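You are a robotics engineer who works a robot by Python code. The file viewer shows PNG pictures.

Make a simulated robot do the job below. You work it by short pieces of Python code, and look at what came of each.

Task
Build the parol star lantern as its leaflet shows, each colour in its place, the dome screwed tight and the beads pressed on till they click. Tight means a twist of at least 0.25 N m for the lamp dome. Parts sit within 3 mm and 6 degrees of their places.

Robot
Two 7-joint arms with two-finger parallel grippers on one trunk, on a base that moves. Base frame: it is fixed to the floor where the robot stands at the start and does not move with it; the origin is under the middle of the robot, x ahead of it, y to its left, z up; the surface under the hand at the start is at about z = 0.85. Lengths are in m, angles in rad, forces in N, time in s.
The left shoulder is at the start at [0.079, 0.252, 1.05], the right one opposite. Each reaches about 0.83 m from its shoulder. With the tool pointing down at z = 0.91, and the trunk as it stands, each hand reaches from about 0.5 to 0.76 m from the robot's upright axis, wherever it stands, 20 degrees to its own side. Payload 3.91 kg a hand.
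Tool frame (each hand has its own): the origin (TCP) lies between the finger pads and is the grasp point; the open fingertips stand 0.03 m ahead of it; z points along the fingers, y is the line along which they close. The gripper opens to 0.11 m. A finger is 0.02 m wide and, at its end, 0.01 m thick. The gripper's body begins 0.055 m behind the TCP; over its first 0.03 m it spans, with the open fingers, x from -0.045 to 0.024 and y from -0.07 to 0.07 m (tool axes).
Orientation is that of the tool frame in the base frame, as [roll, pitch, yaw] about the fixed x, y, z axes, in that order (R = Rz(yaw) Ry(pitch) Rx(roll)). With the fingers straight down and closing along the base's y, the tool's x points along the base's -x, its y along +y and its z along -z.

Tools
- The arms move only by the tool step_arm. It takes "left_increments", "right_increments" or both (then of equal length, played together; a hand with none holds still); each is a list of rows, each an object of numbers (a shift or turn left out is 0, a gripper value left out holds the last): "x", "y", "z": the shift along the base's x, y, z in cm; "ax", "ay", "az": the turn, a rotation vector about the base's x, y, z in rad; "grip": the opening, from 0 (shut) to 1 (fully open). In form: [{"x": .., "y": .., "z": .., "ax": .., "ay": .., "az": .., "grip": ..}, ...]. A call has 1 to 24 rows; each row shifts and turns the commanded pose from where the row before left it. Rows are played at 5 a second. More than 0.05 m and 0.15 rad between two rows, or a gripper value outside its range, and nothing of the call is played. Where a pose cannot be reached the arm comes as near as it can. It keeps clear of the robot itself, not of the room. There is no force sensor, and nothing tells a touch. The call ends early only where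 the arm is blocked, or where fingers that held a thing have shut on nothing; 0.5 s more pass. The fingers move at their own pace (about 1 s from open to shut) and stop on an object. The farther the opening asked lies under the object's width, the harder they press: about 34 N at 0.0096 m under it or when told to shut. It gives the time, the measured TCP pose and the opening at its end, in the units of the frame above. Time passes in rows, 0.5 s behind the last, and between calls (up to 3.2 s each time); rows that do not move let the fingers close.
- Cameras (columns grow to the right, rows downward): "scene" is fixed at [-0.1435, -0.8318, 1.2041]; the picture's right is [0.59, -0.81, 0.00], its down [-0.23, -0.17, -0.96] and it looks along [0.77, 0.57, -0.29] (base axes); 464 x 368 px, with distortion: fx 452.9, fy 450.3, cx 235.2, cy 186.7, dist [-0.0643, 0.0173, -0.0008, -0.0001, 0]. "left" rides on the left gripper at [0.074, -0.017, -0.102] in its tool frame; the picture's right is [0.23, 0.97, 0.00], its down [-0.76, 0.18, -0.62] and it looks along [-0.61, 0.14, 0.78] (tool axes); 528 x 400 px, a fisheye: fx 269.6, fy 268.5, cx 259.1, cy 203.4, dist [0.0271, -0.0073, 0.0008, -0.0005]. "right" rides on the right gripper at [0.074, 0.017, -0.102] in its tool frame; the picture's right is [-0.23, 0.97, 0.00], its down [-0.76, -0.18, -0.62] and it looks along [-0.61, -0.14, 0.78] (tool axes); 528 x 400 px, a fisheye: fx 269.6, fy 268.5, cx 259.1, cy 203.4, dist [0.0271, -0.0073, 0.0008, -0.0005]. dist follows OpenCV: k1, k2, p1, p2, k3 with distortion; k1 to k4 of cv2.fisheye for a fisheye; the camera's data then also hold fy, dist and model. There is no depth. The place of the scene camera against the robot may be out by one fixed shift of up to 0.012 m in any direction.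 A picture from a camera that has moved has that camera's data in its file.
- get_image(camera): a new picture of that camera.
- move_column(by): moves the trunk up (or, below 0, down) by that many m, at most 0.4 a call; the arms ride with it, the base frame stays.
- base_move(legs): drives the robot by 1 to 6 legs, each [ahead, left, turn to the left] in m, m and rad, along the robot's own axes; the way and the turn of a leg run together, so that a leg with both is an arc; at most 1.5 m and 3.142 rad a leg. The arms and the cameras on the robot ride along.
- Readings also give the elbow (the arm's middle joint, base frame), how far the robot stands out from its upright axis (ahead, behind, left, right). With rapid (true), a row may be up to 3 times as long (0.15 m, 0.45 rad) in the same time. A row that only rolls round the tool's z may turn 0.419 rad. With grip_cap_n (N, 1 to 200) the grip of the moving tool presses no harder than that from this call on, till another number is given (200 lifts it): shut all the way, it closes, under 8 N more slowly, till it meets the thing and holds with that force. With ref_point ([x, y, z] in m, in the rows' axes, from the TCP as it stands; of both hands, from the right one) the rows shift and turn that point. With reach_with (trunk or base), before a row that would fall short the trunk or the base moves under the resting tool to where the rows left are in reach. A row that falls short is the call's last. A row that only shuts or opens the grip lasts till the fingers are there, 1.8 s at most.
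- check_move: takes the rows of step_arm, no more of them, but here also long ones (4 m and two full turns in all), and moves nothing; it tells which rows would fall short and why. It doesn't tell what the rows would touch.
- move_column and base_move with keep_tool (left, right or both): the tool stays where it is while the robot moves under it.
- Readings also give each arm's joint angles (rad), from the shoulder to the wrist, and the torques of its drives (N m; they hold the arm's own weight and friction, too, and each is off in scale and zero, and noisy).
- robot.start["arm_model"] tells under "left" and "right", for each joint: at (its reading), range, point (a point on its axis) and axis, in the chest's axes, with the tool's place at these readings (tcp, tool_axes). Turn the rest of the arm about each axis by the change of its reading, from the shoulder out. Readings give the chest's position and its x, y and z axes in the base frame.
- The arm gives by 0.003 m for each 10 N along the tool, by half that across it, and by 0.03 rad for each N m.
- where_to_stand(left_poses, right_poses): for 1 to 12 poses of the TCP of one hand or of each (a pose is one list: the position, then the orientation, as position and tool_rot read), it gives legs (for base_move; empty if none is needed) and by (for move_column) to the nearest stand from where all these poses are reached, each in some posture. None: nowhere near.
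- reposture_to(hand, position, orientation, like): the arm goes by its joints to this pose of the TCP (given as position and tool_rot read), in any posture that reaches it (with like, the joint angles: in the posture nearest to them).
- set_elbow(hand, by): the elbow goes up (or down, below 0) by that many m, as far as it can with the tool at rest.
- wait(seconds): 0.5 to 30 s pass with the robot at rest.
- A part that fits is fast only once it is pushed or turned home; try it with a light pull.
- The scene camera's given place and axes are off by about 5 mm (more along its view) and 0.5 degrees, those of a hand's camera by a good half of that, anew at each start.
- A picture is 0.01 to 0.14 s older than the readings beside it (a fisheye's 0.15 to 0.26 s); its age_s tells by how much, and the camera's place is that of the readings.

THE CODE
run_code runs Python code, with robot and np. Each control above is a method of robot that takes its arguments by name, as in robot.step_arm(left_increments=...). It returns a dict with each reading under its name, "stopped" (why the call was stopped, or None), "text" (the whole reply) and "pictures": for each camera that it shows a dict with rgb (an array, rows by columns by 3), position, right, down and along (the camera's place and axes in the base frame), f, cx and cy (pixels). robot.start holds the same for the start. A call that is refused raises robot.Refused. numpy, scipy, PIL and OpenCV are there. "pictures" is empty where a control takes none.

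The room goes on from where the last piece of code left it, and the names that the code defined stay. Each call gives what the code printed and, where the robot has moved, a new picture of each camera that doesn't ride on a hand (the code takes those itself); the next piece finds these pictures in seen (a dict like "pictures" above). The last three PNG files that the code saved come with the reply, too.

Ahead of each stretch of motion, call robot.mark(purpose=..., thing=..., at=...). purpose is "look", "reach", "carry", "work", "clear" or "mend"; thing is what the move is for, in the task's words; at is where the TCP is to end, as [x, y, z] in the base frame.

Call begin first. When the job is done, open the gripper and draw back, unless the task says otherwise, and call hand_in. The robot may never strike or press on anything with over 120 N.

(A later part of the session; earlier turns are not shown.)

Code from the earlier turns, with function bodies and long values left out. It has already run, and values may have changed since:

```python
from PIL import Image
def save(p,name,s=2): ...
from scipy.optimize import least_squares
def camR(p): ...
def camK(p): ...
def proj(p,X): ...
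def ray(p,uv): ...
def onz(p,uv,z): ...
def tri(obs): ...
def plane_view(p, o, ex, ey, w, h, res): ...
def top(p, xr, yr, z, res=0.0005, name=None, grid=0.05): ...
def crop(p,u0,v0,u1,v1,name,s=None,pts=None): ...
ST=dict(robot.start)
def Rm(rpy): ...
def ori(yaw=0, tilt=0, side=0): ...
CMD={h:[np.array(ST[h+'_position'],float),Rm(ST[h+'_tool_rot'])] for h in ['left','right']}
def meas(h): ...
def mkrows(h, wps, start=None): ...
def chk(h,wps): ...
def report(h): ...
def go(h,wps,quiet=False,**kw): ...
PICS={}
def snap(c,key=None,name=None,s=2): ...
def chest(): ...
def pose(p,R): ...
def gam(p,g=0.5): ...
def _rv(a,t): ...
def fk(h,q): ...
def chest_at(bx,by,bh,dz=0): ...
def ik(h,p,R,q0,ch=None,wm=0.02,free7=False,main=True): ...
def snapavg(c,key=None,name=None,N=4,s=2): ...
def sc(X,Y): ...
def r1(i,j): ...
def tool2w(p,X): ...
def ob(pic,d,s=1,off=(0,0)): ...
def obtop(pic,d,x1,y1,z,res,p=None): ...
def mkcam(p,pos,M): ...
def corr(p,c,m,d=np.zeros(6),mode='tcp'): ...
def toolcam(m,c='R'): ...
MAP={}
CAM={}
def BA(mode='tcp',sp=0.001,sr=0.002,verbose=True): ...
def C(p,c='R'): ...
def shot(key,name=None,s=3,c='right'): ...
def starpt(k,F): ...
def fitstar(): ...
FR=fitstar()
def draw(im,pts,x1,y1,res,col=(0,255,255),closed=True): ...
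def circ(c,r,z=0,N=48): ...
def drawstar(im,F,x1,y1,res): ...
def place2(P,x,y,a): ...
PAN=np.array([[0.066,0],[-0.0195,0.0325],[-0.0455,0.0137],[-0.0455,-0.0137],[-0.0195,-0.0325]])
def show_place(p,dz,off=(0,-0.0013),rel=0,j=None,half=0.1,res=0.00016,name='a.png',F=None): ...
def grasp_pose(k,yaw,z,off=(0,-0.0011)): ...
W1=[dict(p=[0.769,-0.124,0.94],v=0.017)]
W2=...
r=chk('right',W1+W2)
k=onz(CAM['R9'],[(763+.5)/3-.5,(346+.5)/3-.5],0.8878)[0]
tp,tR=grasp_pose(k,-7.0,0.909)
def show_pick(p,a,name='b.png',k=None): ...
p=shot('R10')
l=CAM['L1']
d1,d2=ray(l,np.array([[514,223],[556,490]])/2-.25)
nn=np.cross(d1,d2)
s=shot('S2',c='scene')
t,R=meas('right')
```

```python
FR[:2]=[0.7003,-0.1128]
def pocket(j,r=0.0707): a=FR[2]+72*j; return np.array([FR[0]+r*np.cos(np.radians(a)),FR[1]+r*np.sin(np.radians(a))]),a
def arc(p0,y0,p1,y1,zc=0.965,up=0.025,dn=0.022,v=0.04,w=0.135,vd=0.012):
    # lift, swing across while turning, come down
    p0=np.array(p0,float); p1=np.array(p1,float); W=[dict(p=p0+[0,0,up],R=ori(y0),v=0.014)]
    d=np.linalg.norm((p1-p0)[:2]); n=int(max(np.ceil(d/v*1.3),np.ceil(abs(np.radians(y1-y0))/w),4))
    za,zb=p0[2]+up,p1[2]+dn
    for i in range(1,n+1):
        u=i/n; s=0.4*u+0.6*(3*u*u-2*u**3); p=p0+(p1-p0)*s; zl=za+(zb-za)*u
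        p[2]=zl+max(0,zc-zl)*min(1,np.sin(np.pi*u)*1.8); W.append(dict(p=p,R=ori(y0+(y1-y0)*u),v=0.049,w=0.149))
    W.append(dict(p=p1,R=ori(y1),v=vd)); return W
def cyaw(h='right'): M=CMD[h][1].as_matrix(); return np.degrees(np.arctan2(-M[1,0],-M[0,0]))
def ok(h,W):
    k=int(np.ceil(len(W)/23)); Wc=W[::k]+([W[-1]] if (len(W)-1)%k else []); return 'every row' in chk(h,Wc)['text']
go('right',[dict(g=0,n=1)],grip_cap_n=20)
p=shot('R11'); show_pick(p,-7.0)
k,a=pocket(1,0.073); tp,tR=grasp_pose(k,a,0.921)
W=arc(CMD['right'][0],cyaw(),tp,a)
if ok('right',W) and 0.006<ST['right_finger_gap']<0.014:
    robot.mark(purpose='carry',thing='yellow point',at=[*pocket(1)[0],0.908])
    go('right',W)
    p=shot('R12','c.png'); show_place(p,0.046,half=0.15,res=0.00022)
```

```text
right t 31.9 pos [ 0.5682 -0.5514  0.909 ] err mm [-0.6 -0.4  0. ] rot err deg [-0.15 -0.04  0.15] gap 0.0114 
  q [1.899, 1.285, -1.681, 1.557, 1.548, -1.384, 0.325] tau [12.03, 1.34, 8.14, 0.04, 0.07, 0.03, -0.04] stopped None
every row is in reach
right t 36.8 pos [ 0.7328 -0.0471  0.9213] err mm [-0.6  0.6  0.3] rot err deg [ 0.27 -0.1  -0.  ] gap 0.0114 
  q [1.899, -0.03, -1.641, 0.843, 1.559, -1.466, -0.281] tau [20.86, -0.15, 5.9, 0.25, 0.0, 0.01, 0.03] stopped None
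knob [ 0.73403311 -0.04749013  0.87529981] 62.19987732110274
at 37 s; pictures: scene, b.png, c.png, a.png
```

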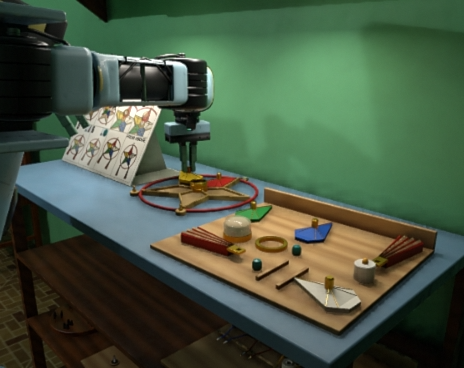

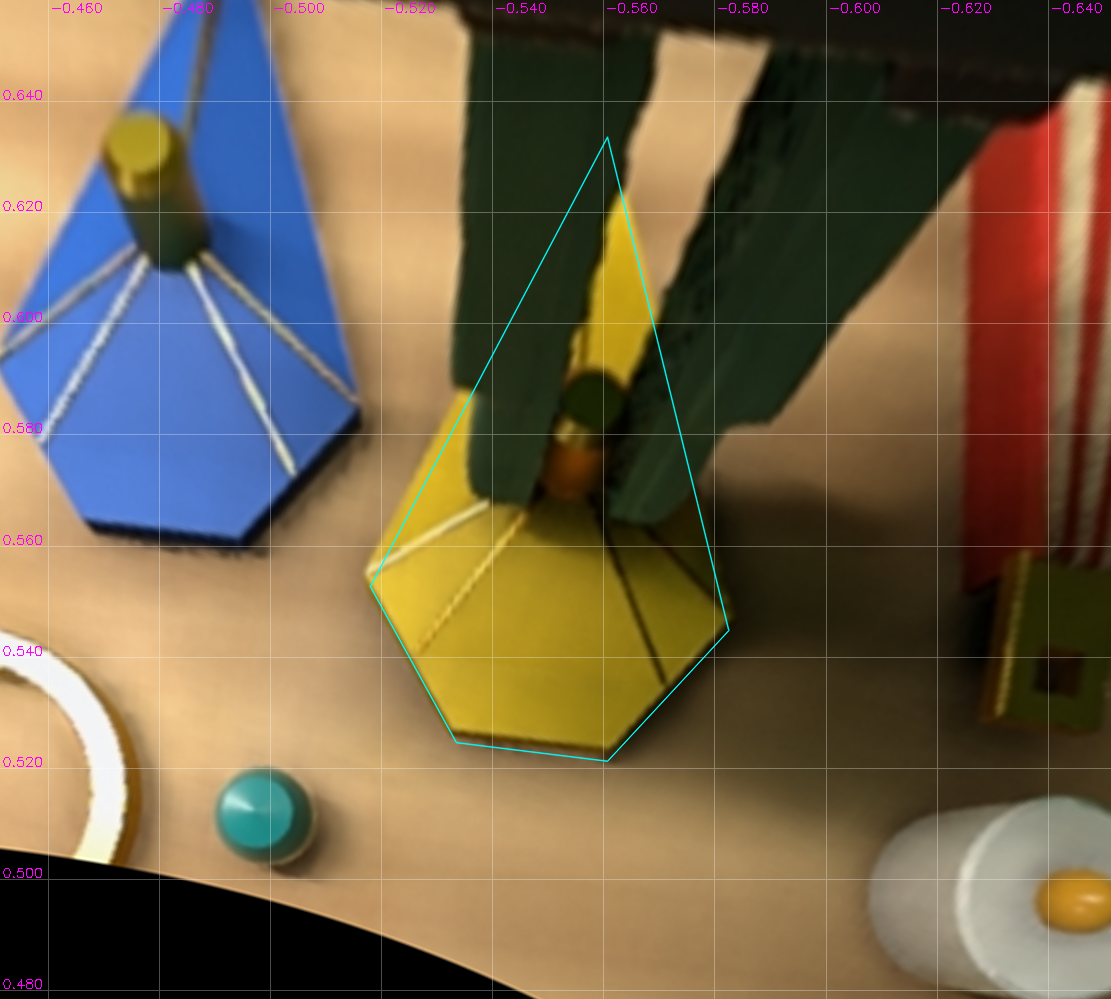

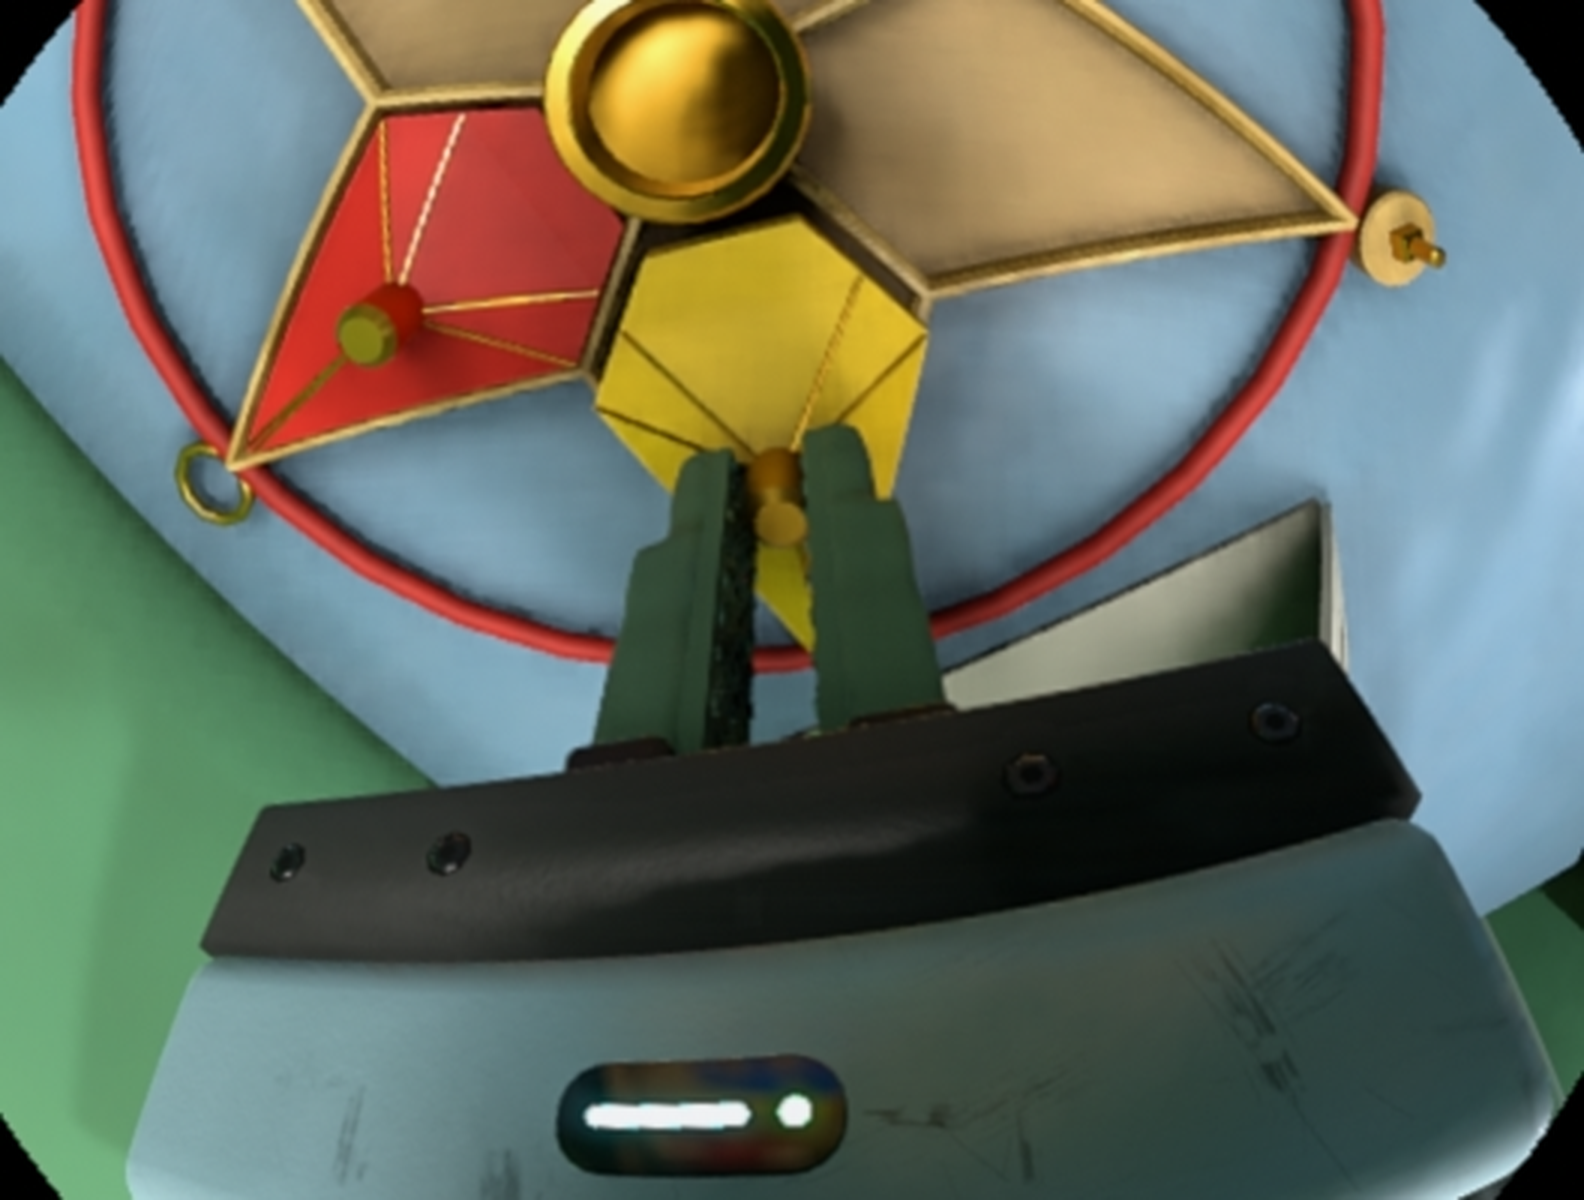

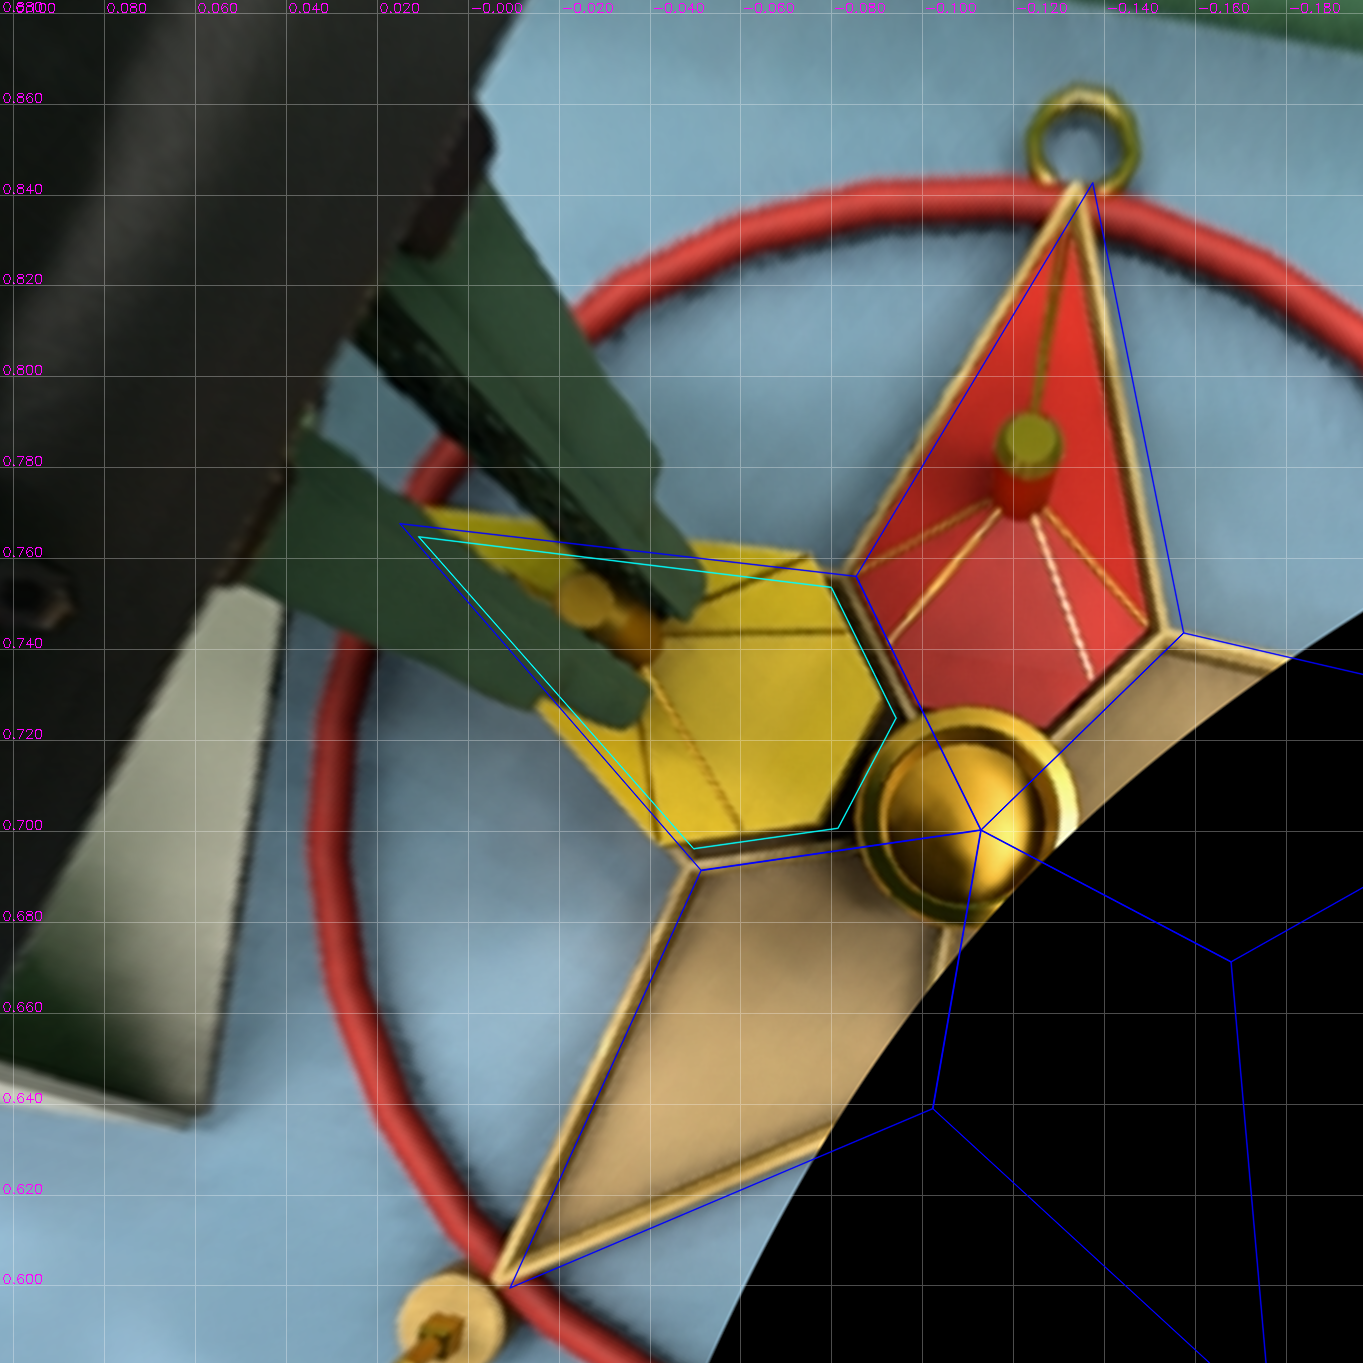

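```python
def n3(d,s=3): return {k:(np.array(v)+.5)/s-.5 for k,v in d.items()}
def star_in(p,d):
    def f(x):
        F=np.r_[x,FR[4:]]; return np.r_[np.concatenate([proj(p,starpt(k,F))[0]-v for k,v in d.items()]),(x[3]-0.8625)/0.002]
    s=least_squares(f,FR[:4],x_scale=[.001,.001,1,.001]); print('star',np.round(s.x,4),np.round(s.fun,1)); return np.r_[s.x,FR[4:]]
PN=dict(t=0,sl=1,bl=2,br=3,sr=4)
def pan_in(p,d,a0,z):
    t=p['tcp'][0]
    def f(x):
        Q=place2(PAN,*x[:3]); return np.r_[np.concatenate([proj(p,[*Q[PN[k]],x[3]])[0]-v for k,v in d.items()]),(x[3]-z)/0.0015]
    s=least_squares(f,[t[0],t[1],a0,z],x_scale=[.001,.001,1,.001]); print('panel',np.round(s.x,4),np.round(s.fun,1),'dz',t[2]-s.x[3]); return s.x
def delta(F,P,j,r=0.0703):
    a=F[2]+72*j; d=np.array([F[0]+r*np.cos(np.radians(a))-P[0],F[1]+r*np.sin(np.radians(a))-P[1]]); da=(a-P[2]+180)%360-180
    print('shift mm',np.round(d*1000,1),'deg',round(da,2),'height above rim',P[3]-F[3]); return d,da
p=CAM['R12']
F=star_in(p,n3(dict(i_wr=(375,102),i_ry=(586,372),i_yg=(928,293),t_r=(232,465),t_g=(1354,221))))
P=pan_in(p,n3(dict(br=(639,261),bl=(801,222),sl=(928,334),sr=(596,408))),62,p['tcp'][0][2]-0.0455)
d,da=delta(F,P,1)
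Pr=pan_in(p,n3(dict(sr=(383,121),sl=(578,365),t=(246,452))),-10,F[3]); delta(F,Pr,0)
```

```text
star [ 0.7008 -0.1093 -9.7875  0.8606] [-0.3 -0.2  0.3 -0.3  0.4  0.3 -0.4  0.4 -0.2 -0.1 -1. ]
panel [ 7.34000e-01 -4.51000e-02  6.25642e+01  8.77200e-01] [ 2.2 -0.5 -1.5 -0.1 -0.5  0.1 -0.2  0.5  0.9] dz 0.04408239852660267
shift mm [-0.5 -1.9] deg -0.35 height above rim 0.016621678792325012
panel [ 0.7702 -0.1203 -9.99    0.8615] [ 0.9  0.2 -0.9 -0.6  0.2  0.5  0.6] dz 0.059763185702658594
shift mm [-0.1 -0.9] deg 0.2 height above rim 0.0009408916162690906
at 37 s; pictures: none, as the robot has not moved
```

```python
def lower(d,da,z,key):
    c=CMD['right'][0]; y=cyaw()+da
    go('right',[dict(p=[c[0]+d[0],c[1]+d[1],c[2]-0.003],R=ori(y),n=1),dict(p=[c[0]+d[0],c[1]+d[1],z],v=0.004)])
    p=shot(key); crop(p,170,50,350,240,'b.png')
    l=shot('L2',c='left'); a=crop(l,150,110,280,220,None,s=7)
    s=shot('S2',c='scene'); b=crop(s,130,155,260,220,None,s=7); Image.fromarray(np.vstack([a[::-1,::-1],b])).save('c.png')
lower([-0.0007,-0.0022],-0.2,0.9075,'R13')
```

```text
right t 37.9 pos [ 0.7323 -0.0496  0.9096] err mm [-0.4  0.3  2.1] rot err deg [ 0.17 -0.05  0.2 ] gap 0.0114 
  q [1.878, -0.023, -1.644, 0.846, 1.545, -1.45, -0.281] tau [20.1, -1.05, 5.56, 0.08, -0.04, 0.1, -0.04] stopped None
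at 38 s; pictures: scene, b.png, c.png
```

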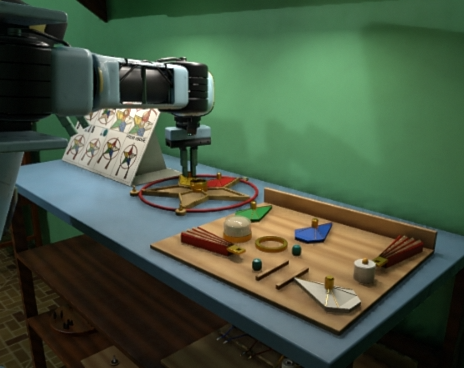

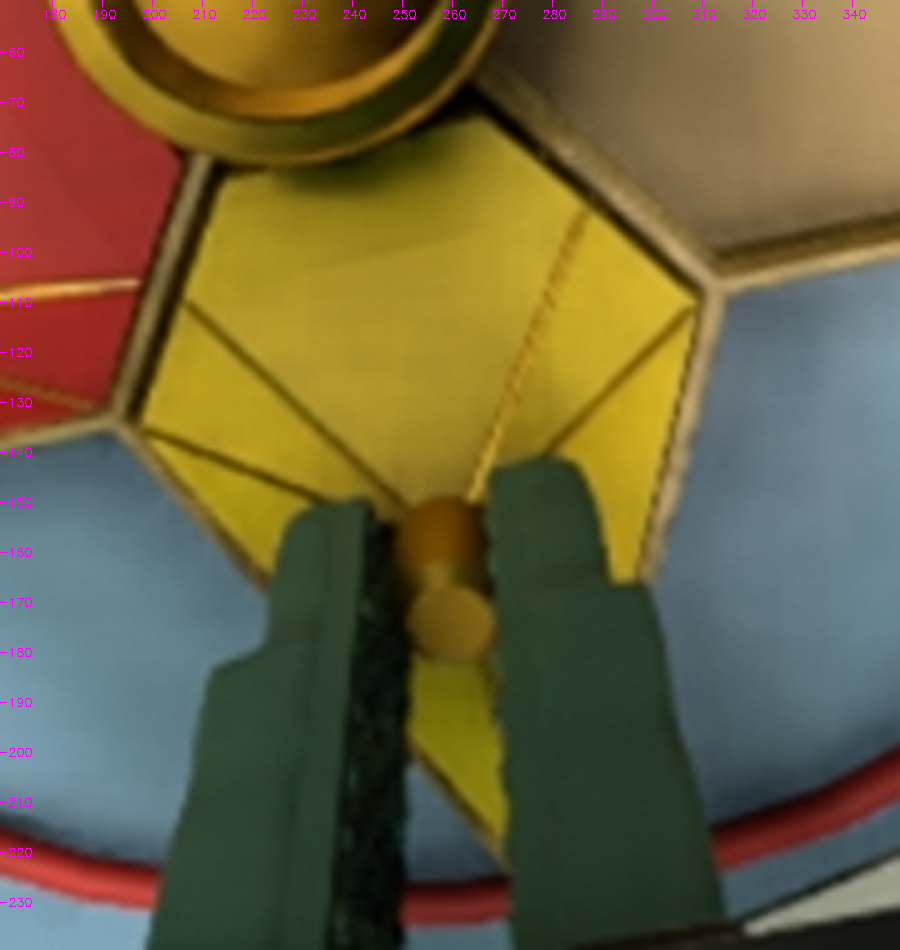

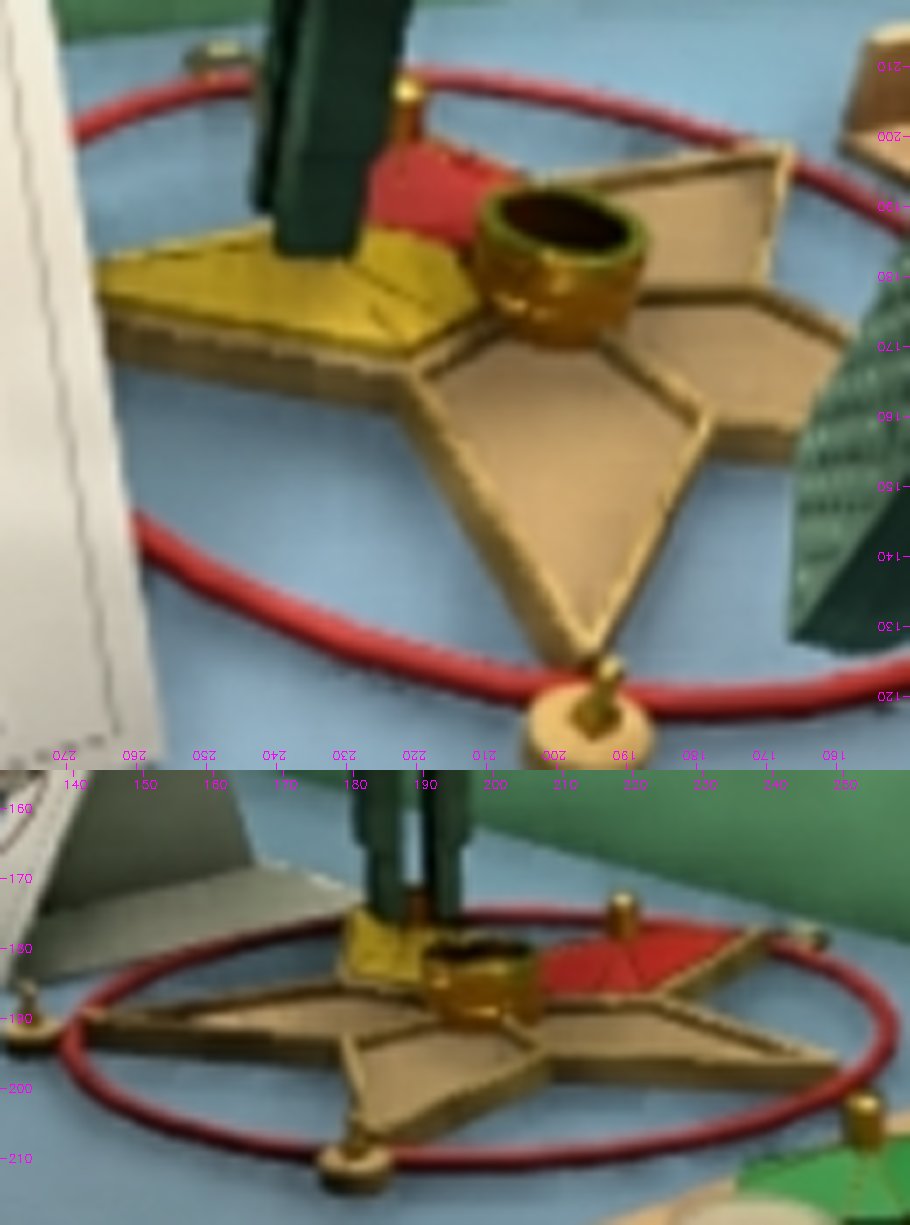

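```python
go('right',[dict(p=CMD['right'][0]+[-0.0003,-0.0004,-0.0012],n=1),dict(g=0.034,n=1)])
p=shot('R14'); crop(p,170,50,350,240,'b.png')
l=shot('L2',c='left'); a=crop(l,150,110,280,220,None,s=7)
s=shot('S2',c='scene'); b=crop(s,230,190,360,260,None,s=7,pts=proj(s,[MAP[k] for k in ['gk','gt','bk','bt','b2']])); Image.fromarray(np.vstack([a[::-1,::-1],b])).save('c.png')
```

```text
right t 38.5 pos [ 0.7313 -0.0504  0.906 ] err mm [-1.1 -0.1 -0.3] rot err deg [ 0.17 -0.05  0.2 ] gap 0.0336 
  q [1.874, -0.024, -1.646, 0.845, 1.541, -1.447, -0.281] tau [20.79, -1.11, 6.07, 0.07, 0.05, 0.04, -0.04] stopped None
at 39 s; pictures: scene, b.png, c.png
```

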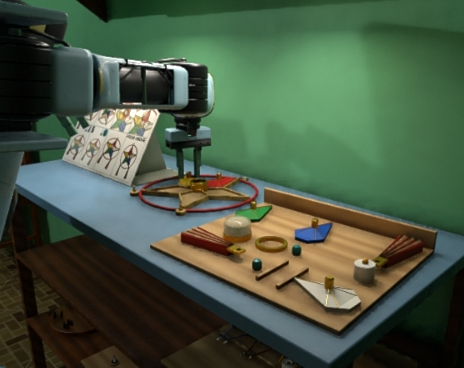

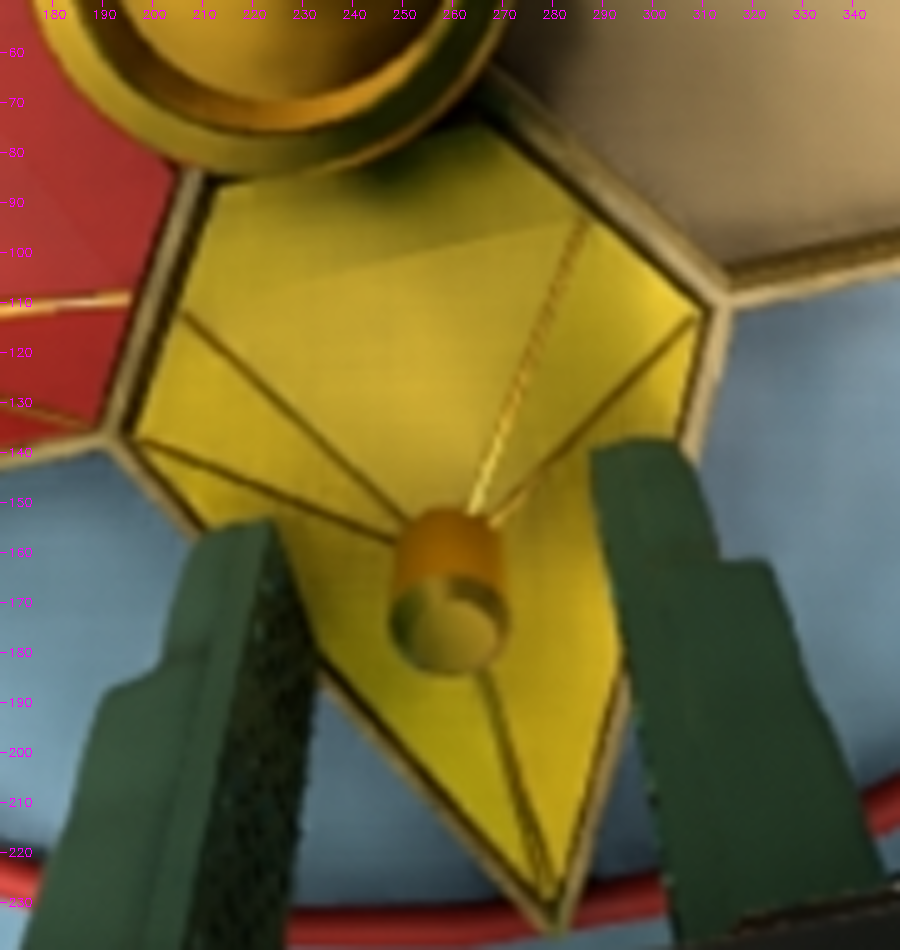

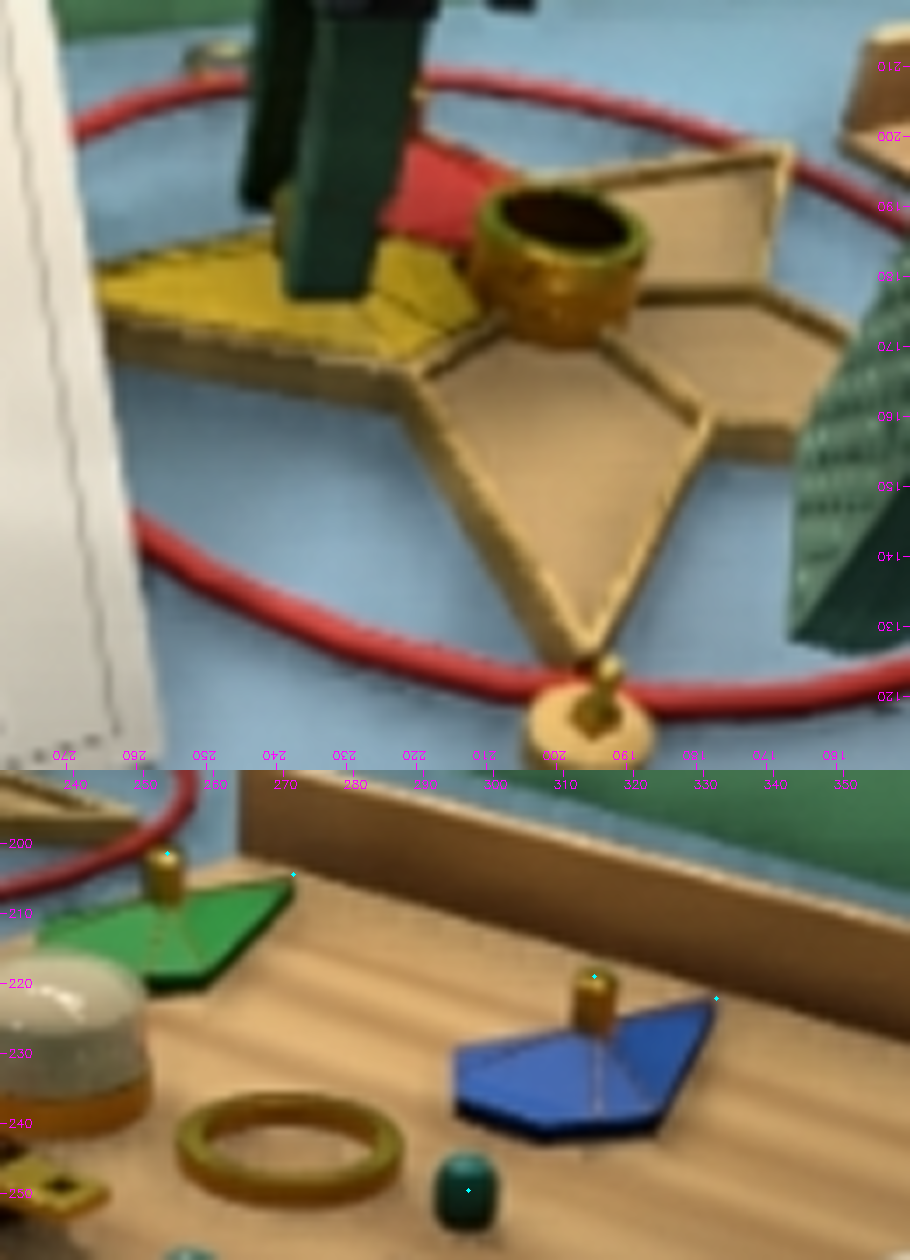

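```python
def to_pick(prev,thing,k,yaw,key,z=0.926,zc=0.955,g=None,zg=0.9085,up=0.025):
    tp,tR=grasp_pose(k,yaw,z); W=arc(CMD['right'][0],cyaw_un[0],tp,yaw,zc=zc,dn=0.012,up=up)
    if g: W[2]['g']=g
    if not ok('right',W): return None
    robot.mark(purpose='reach',thing=thing,at=[tp[0],tp[1],zg])
    r=go('right',W); cyaw_un[0]=yaw
    return shot(key,'a.png')
cyaw_un=[cyaw()]
p=to_pick('yellow point','green point',MAP['gk'],-6.9,'R15'); show_pick(p,-6.9)
```

```text
every row is in reach
right t 41.5 pos [ 0.626  -0.3303  0.9278] err mm [-0.6 -1.6  1.8] rot err deg [ 0.03 -0.06  0.16] gap 0.0336 
  q [1.957, 0.881, -1.698, 1.709, 1.538, -1.428, 0.878] tau [15.86, 0.19, 7.76, 0.45, -0.02, 0.03, -0.03] stopped None
at 42 s; pictures: scene, a.png, b.png
```

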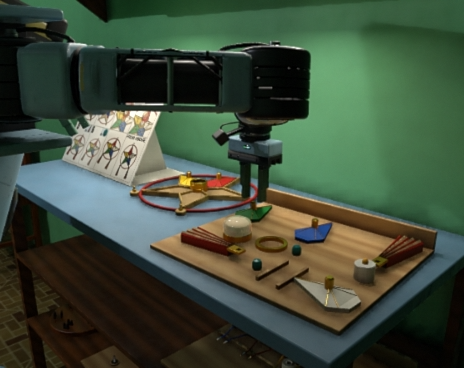

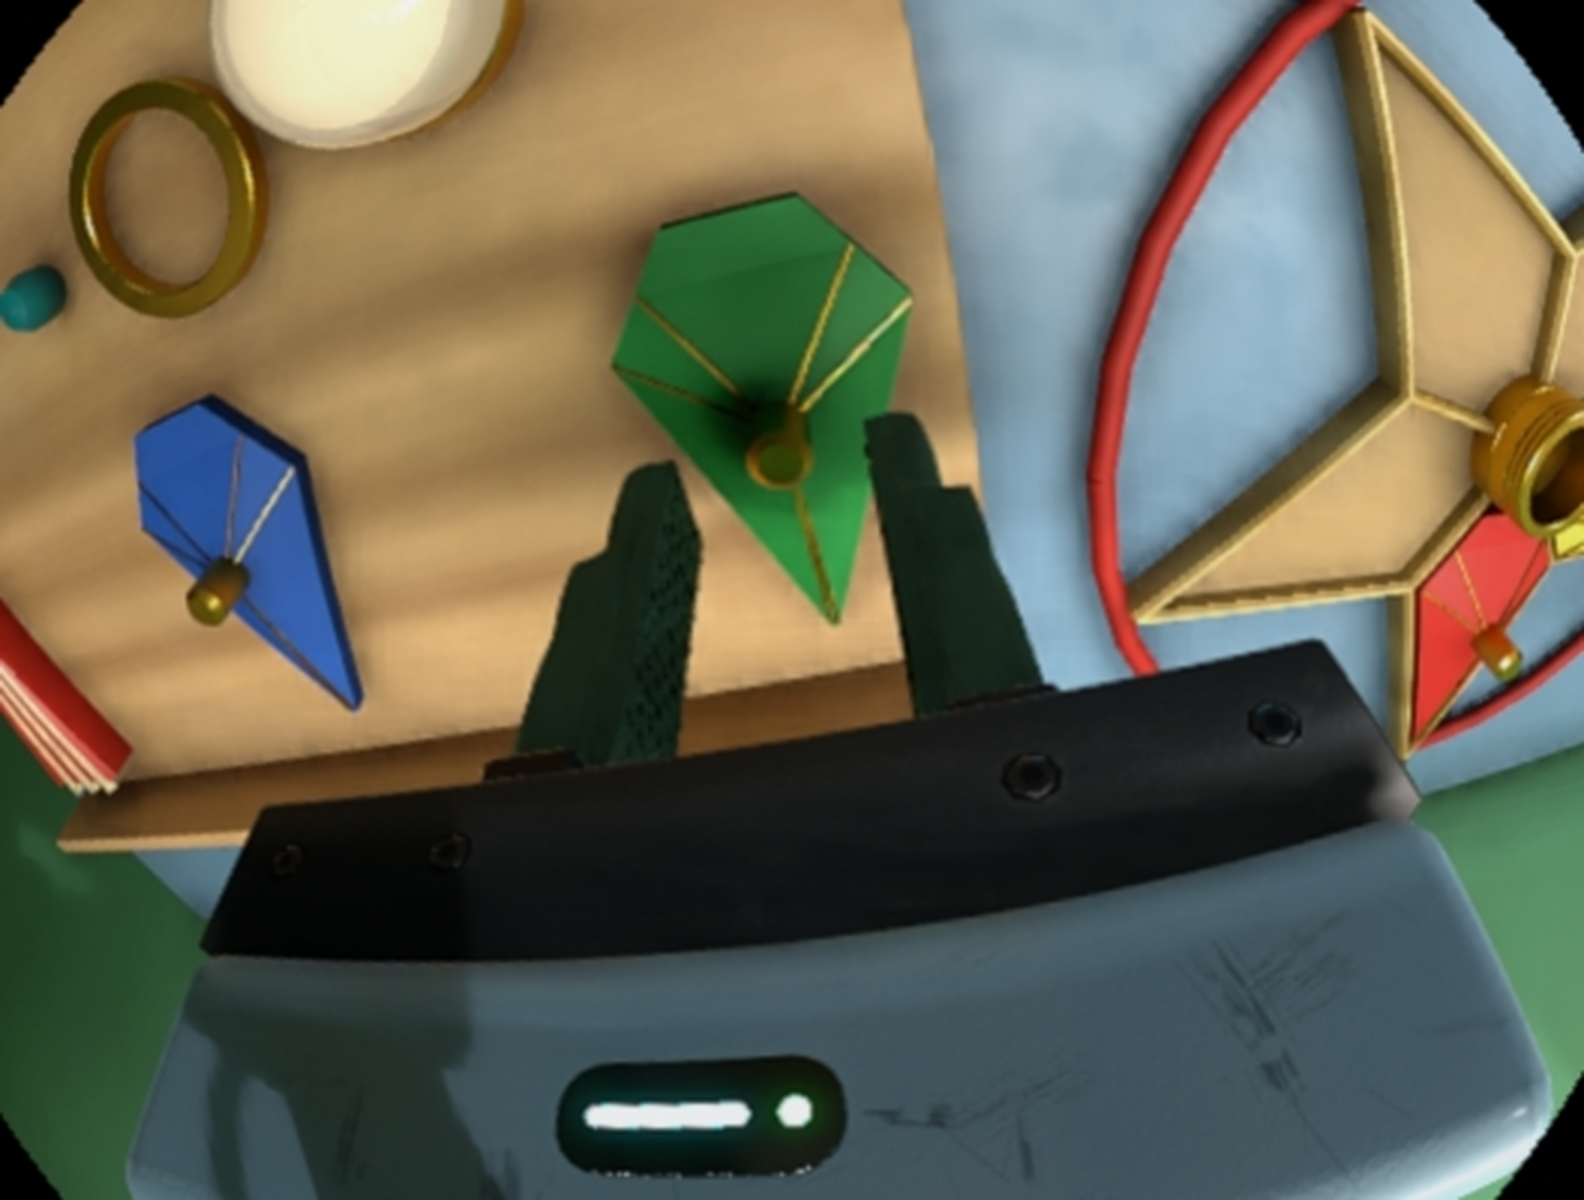

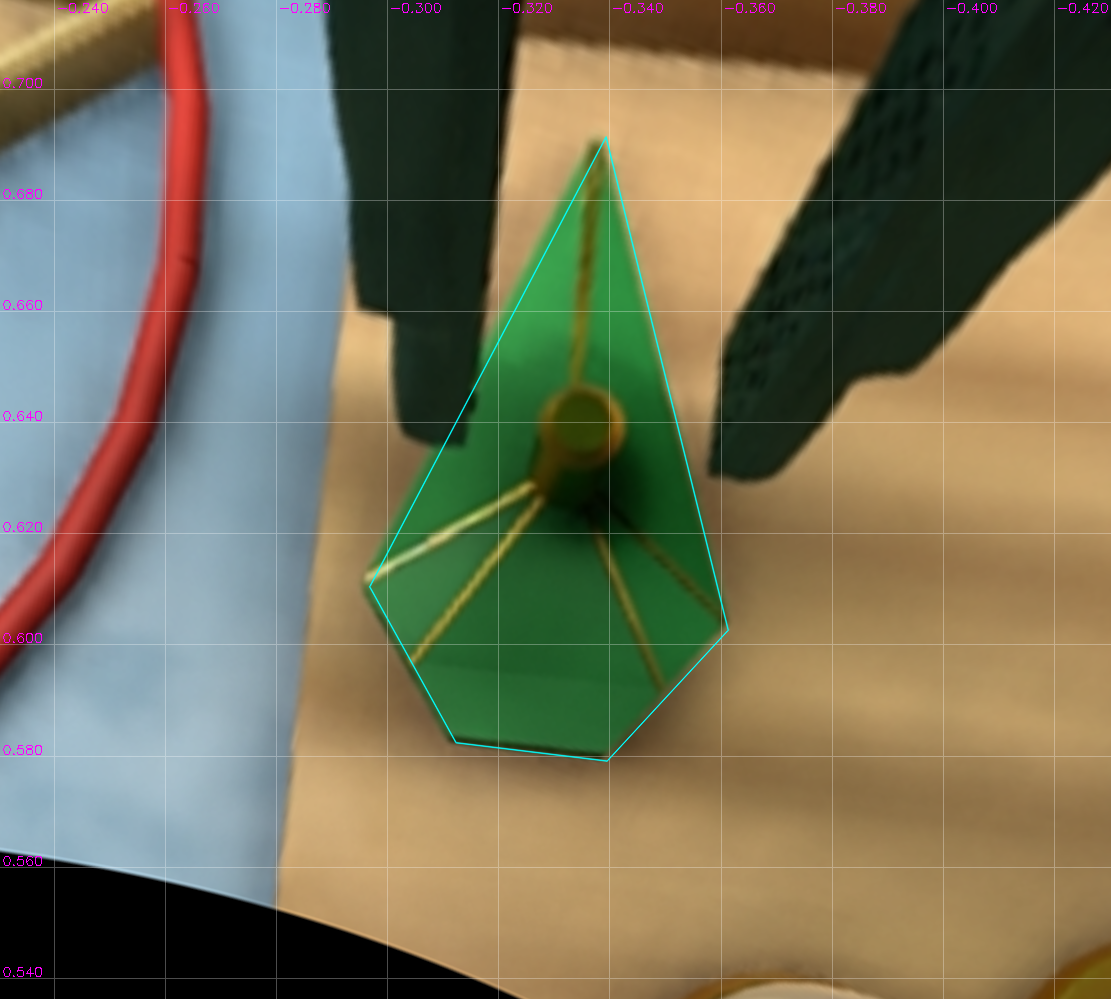

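```python
FR[:2]=[0.7000,-0.1122]
def pick_carry(thing,d,j,rel,key,zg=0.9082,yaw_to=None):
    c=CMD['right'][0]
    r=go('right',[dict(p=[c[0]+d[0],c[1]+d[1],zg],v=0.009),dict(g=0,n=1)],grip_cap_n=20)
    p=shot(key+'g'); show_pick(p,cyaw_un[0]+rel)
    k,a=pocket(j,0.0715); y=a-rel; y+=360*np.round((yaw_to-y)/360); tp,tR=grasp_pose(k,y,0.920)
    W=arc(CMD['right'][0],cyaw_un[0],tp,y,up=0.035,dn=0.027)
    if ok('right',W) and 0.006<ST['right_finger_gap']<0.014:
        robot.mark(purpose='carry',thing=thing,at=[*pocket(j)[0],0.907])
        go('right',W); cyaw_un[0]=y
        p=shot(key,'c.png'); show_place(p,0.046,rel=rel,half=0.15,res=0.00022)
pick_carry('green point',[0.0003,0.0003],2,0,'R16',yaw_to=134)
```

```text
right t 43.5 pos [ 0.6263 -0.3289  0.9085] err mm [-0.6 -0.5  0.3] rot err deg [ 0.14 -0.08 -0.24] gap 0.0119 
  q [1.923, 0.873, -1.703, 1.695, 1.513, -1.4, 0.883] tau [16.16, -0.23, 8.06, 0.22, 0.03, 0.03, -0.06] stopped None
every row is in reach
right t 49.4 pos [ 0.647  -0.0638  0.921 ] err mm [-2.4 -2.1  1. ] rot err deg [ 0.26 -0.19 -0.04] gap 0.0119 
  q [1.923, 0.211, -1.679, 1.421, 1.536, -1.438, -1.199] tau [18.39, -0.74, 7.78, 0.03, -0.09, 0.12, -0.05] stopped None
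knob [ 0.64808505 -0.06268207  0.87500801] 134.16337638953416
at 49 s; pictures: scene, b.png, c.png, a.png
```

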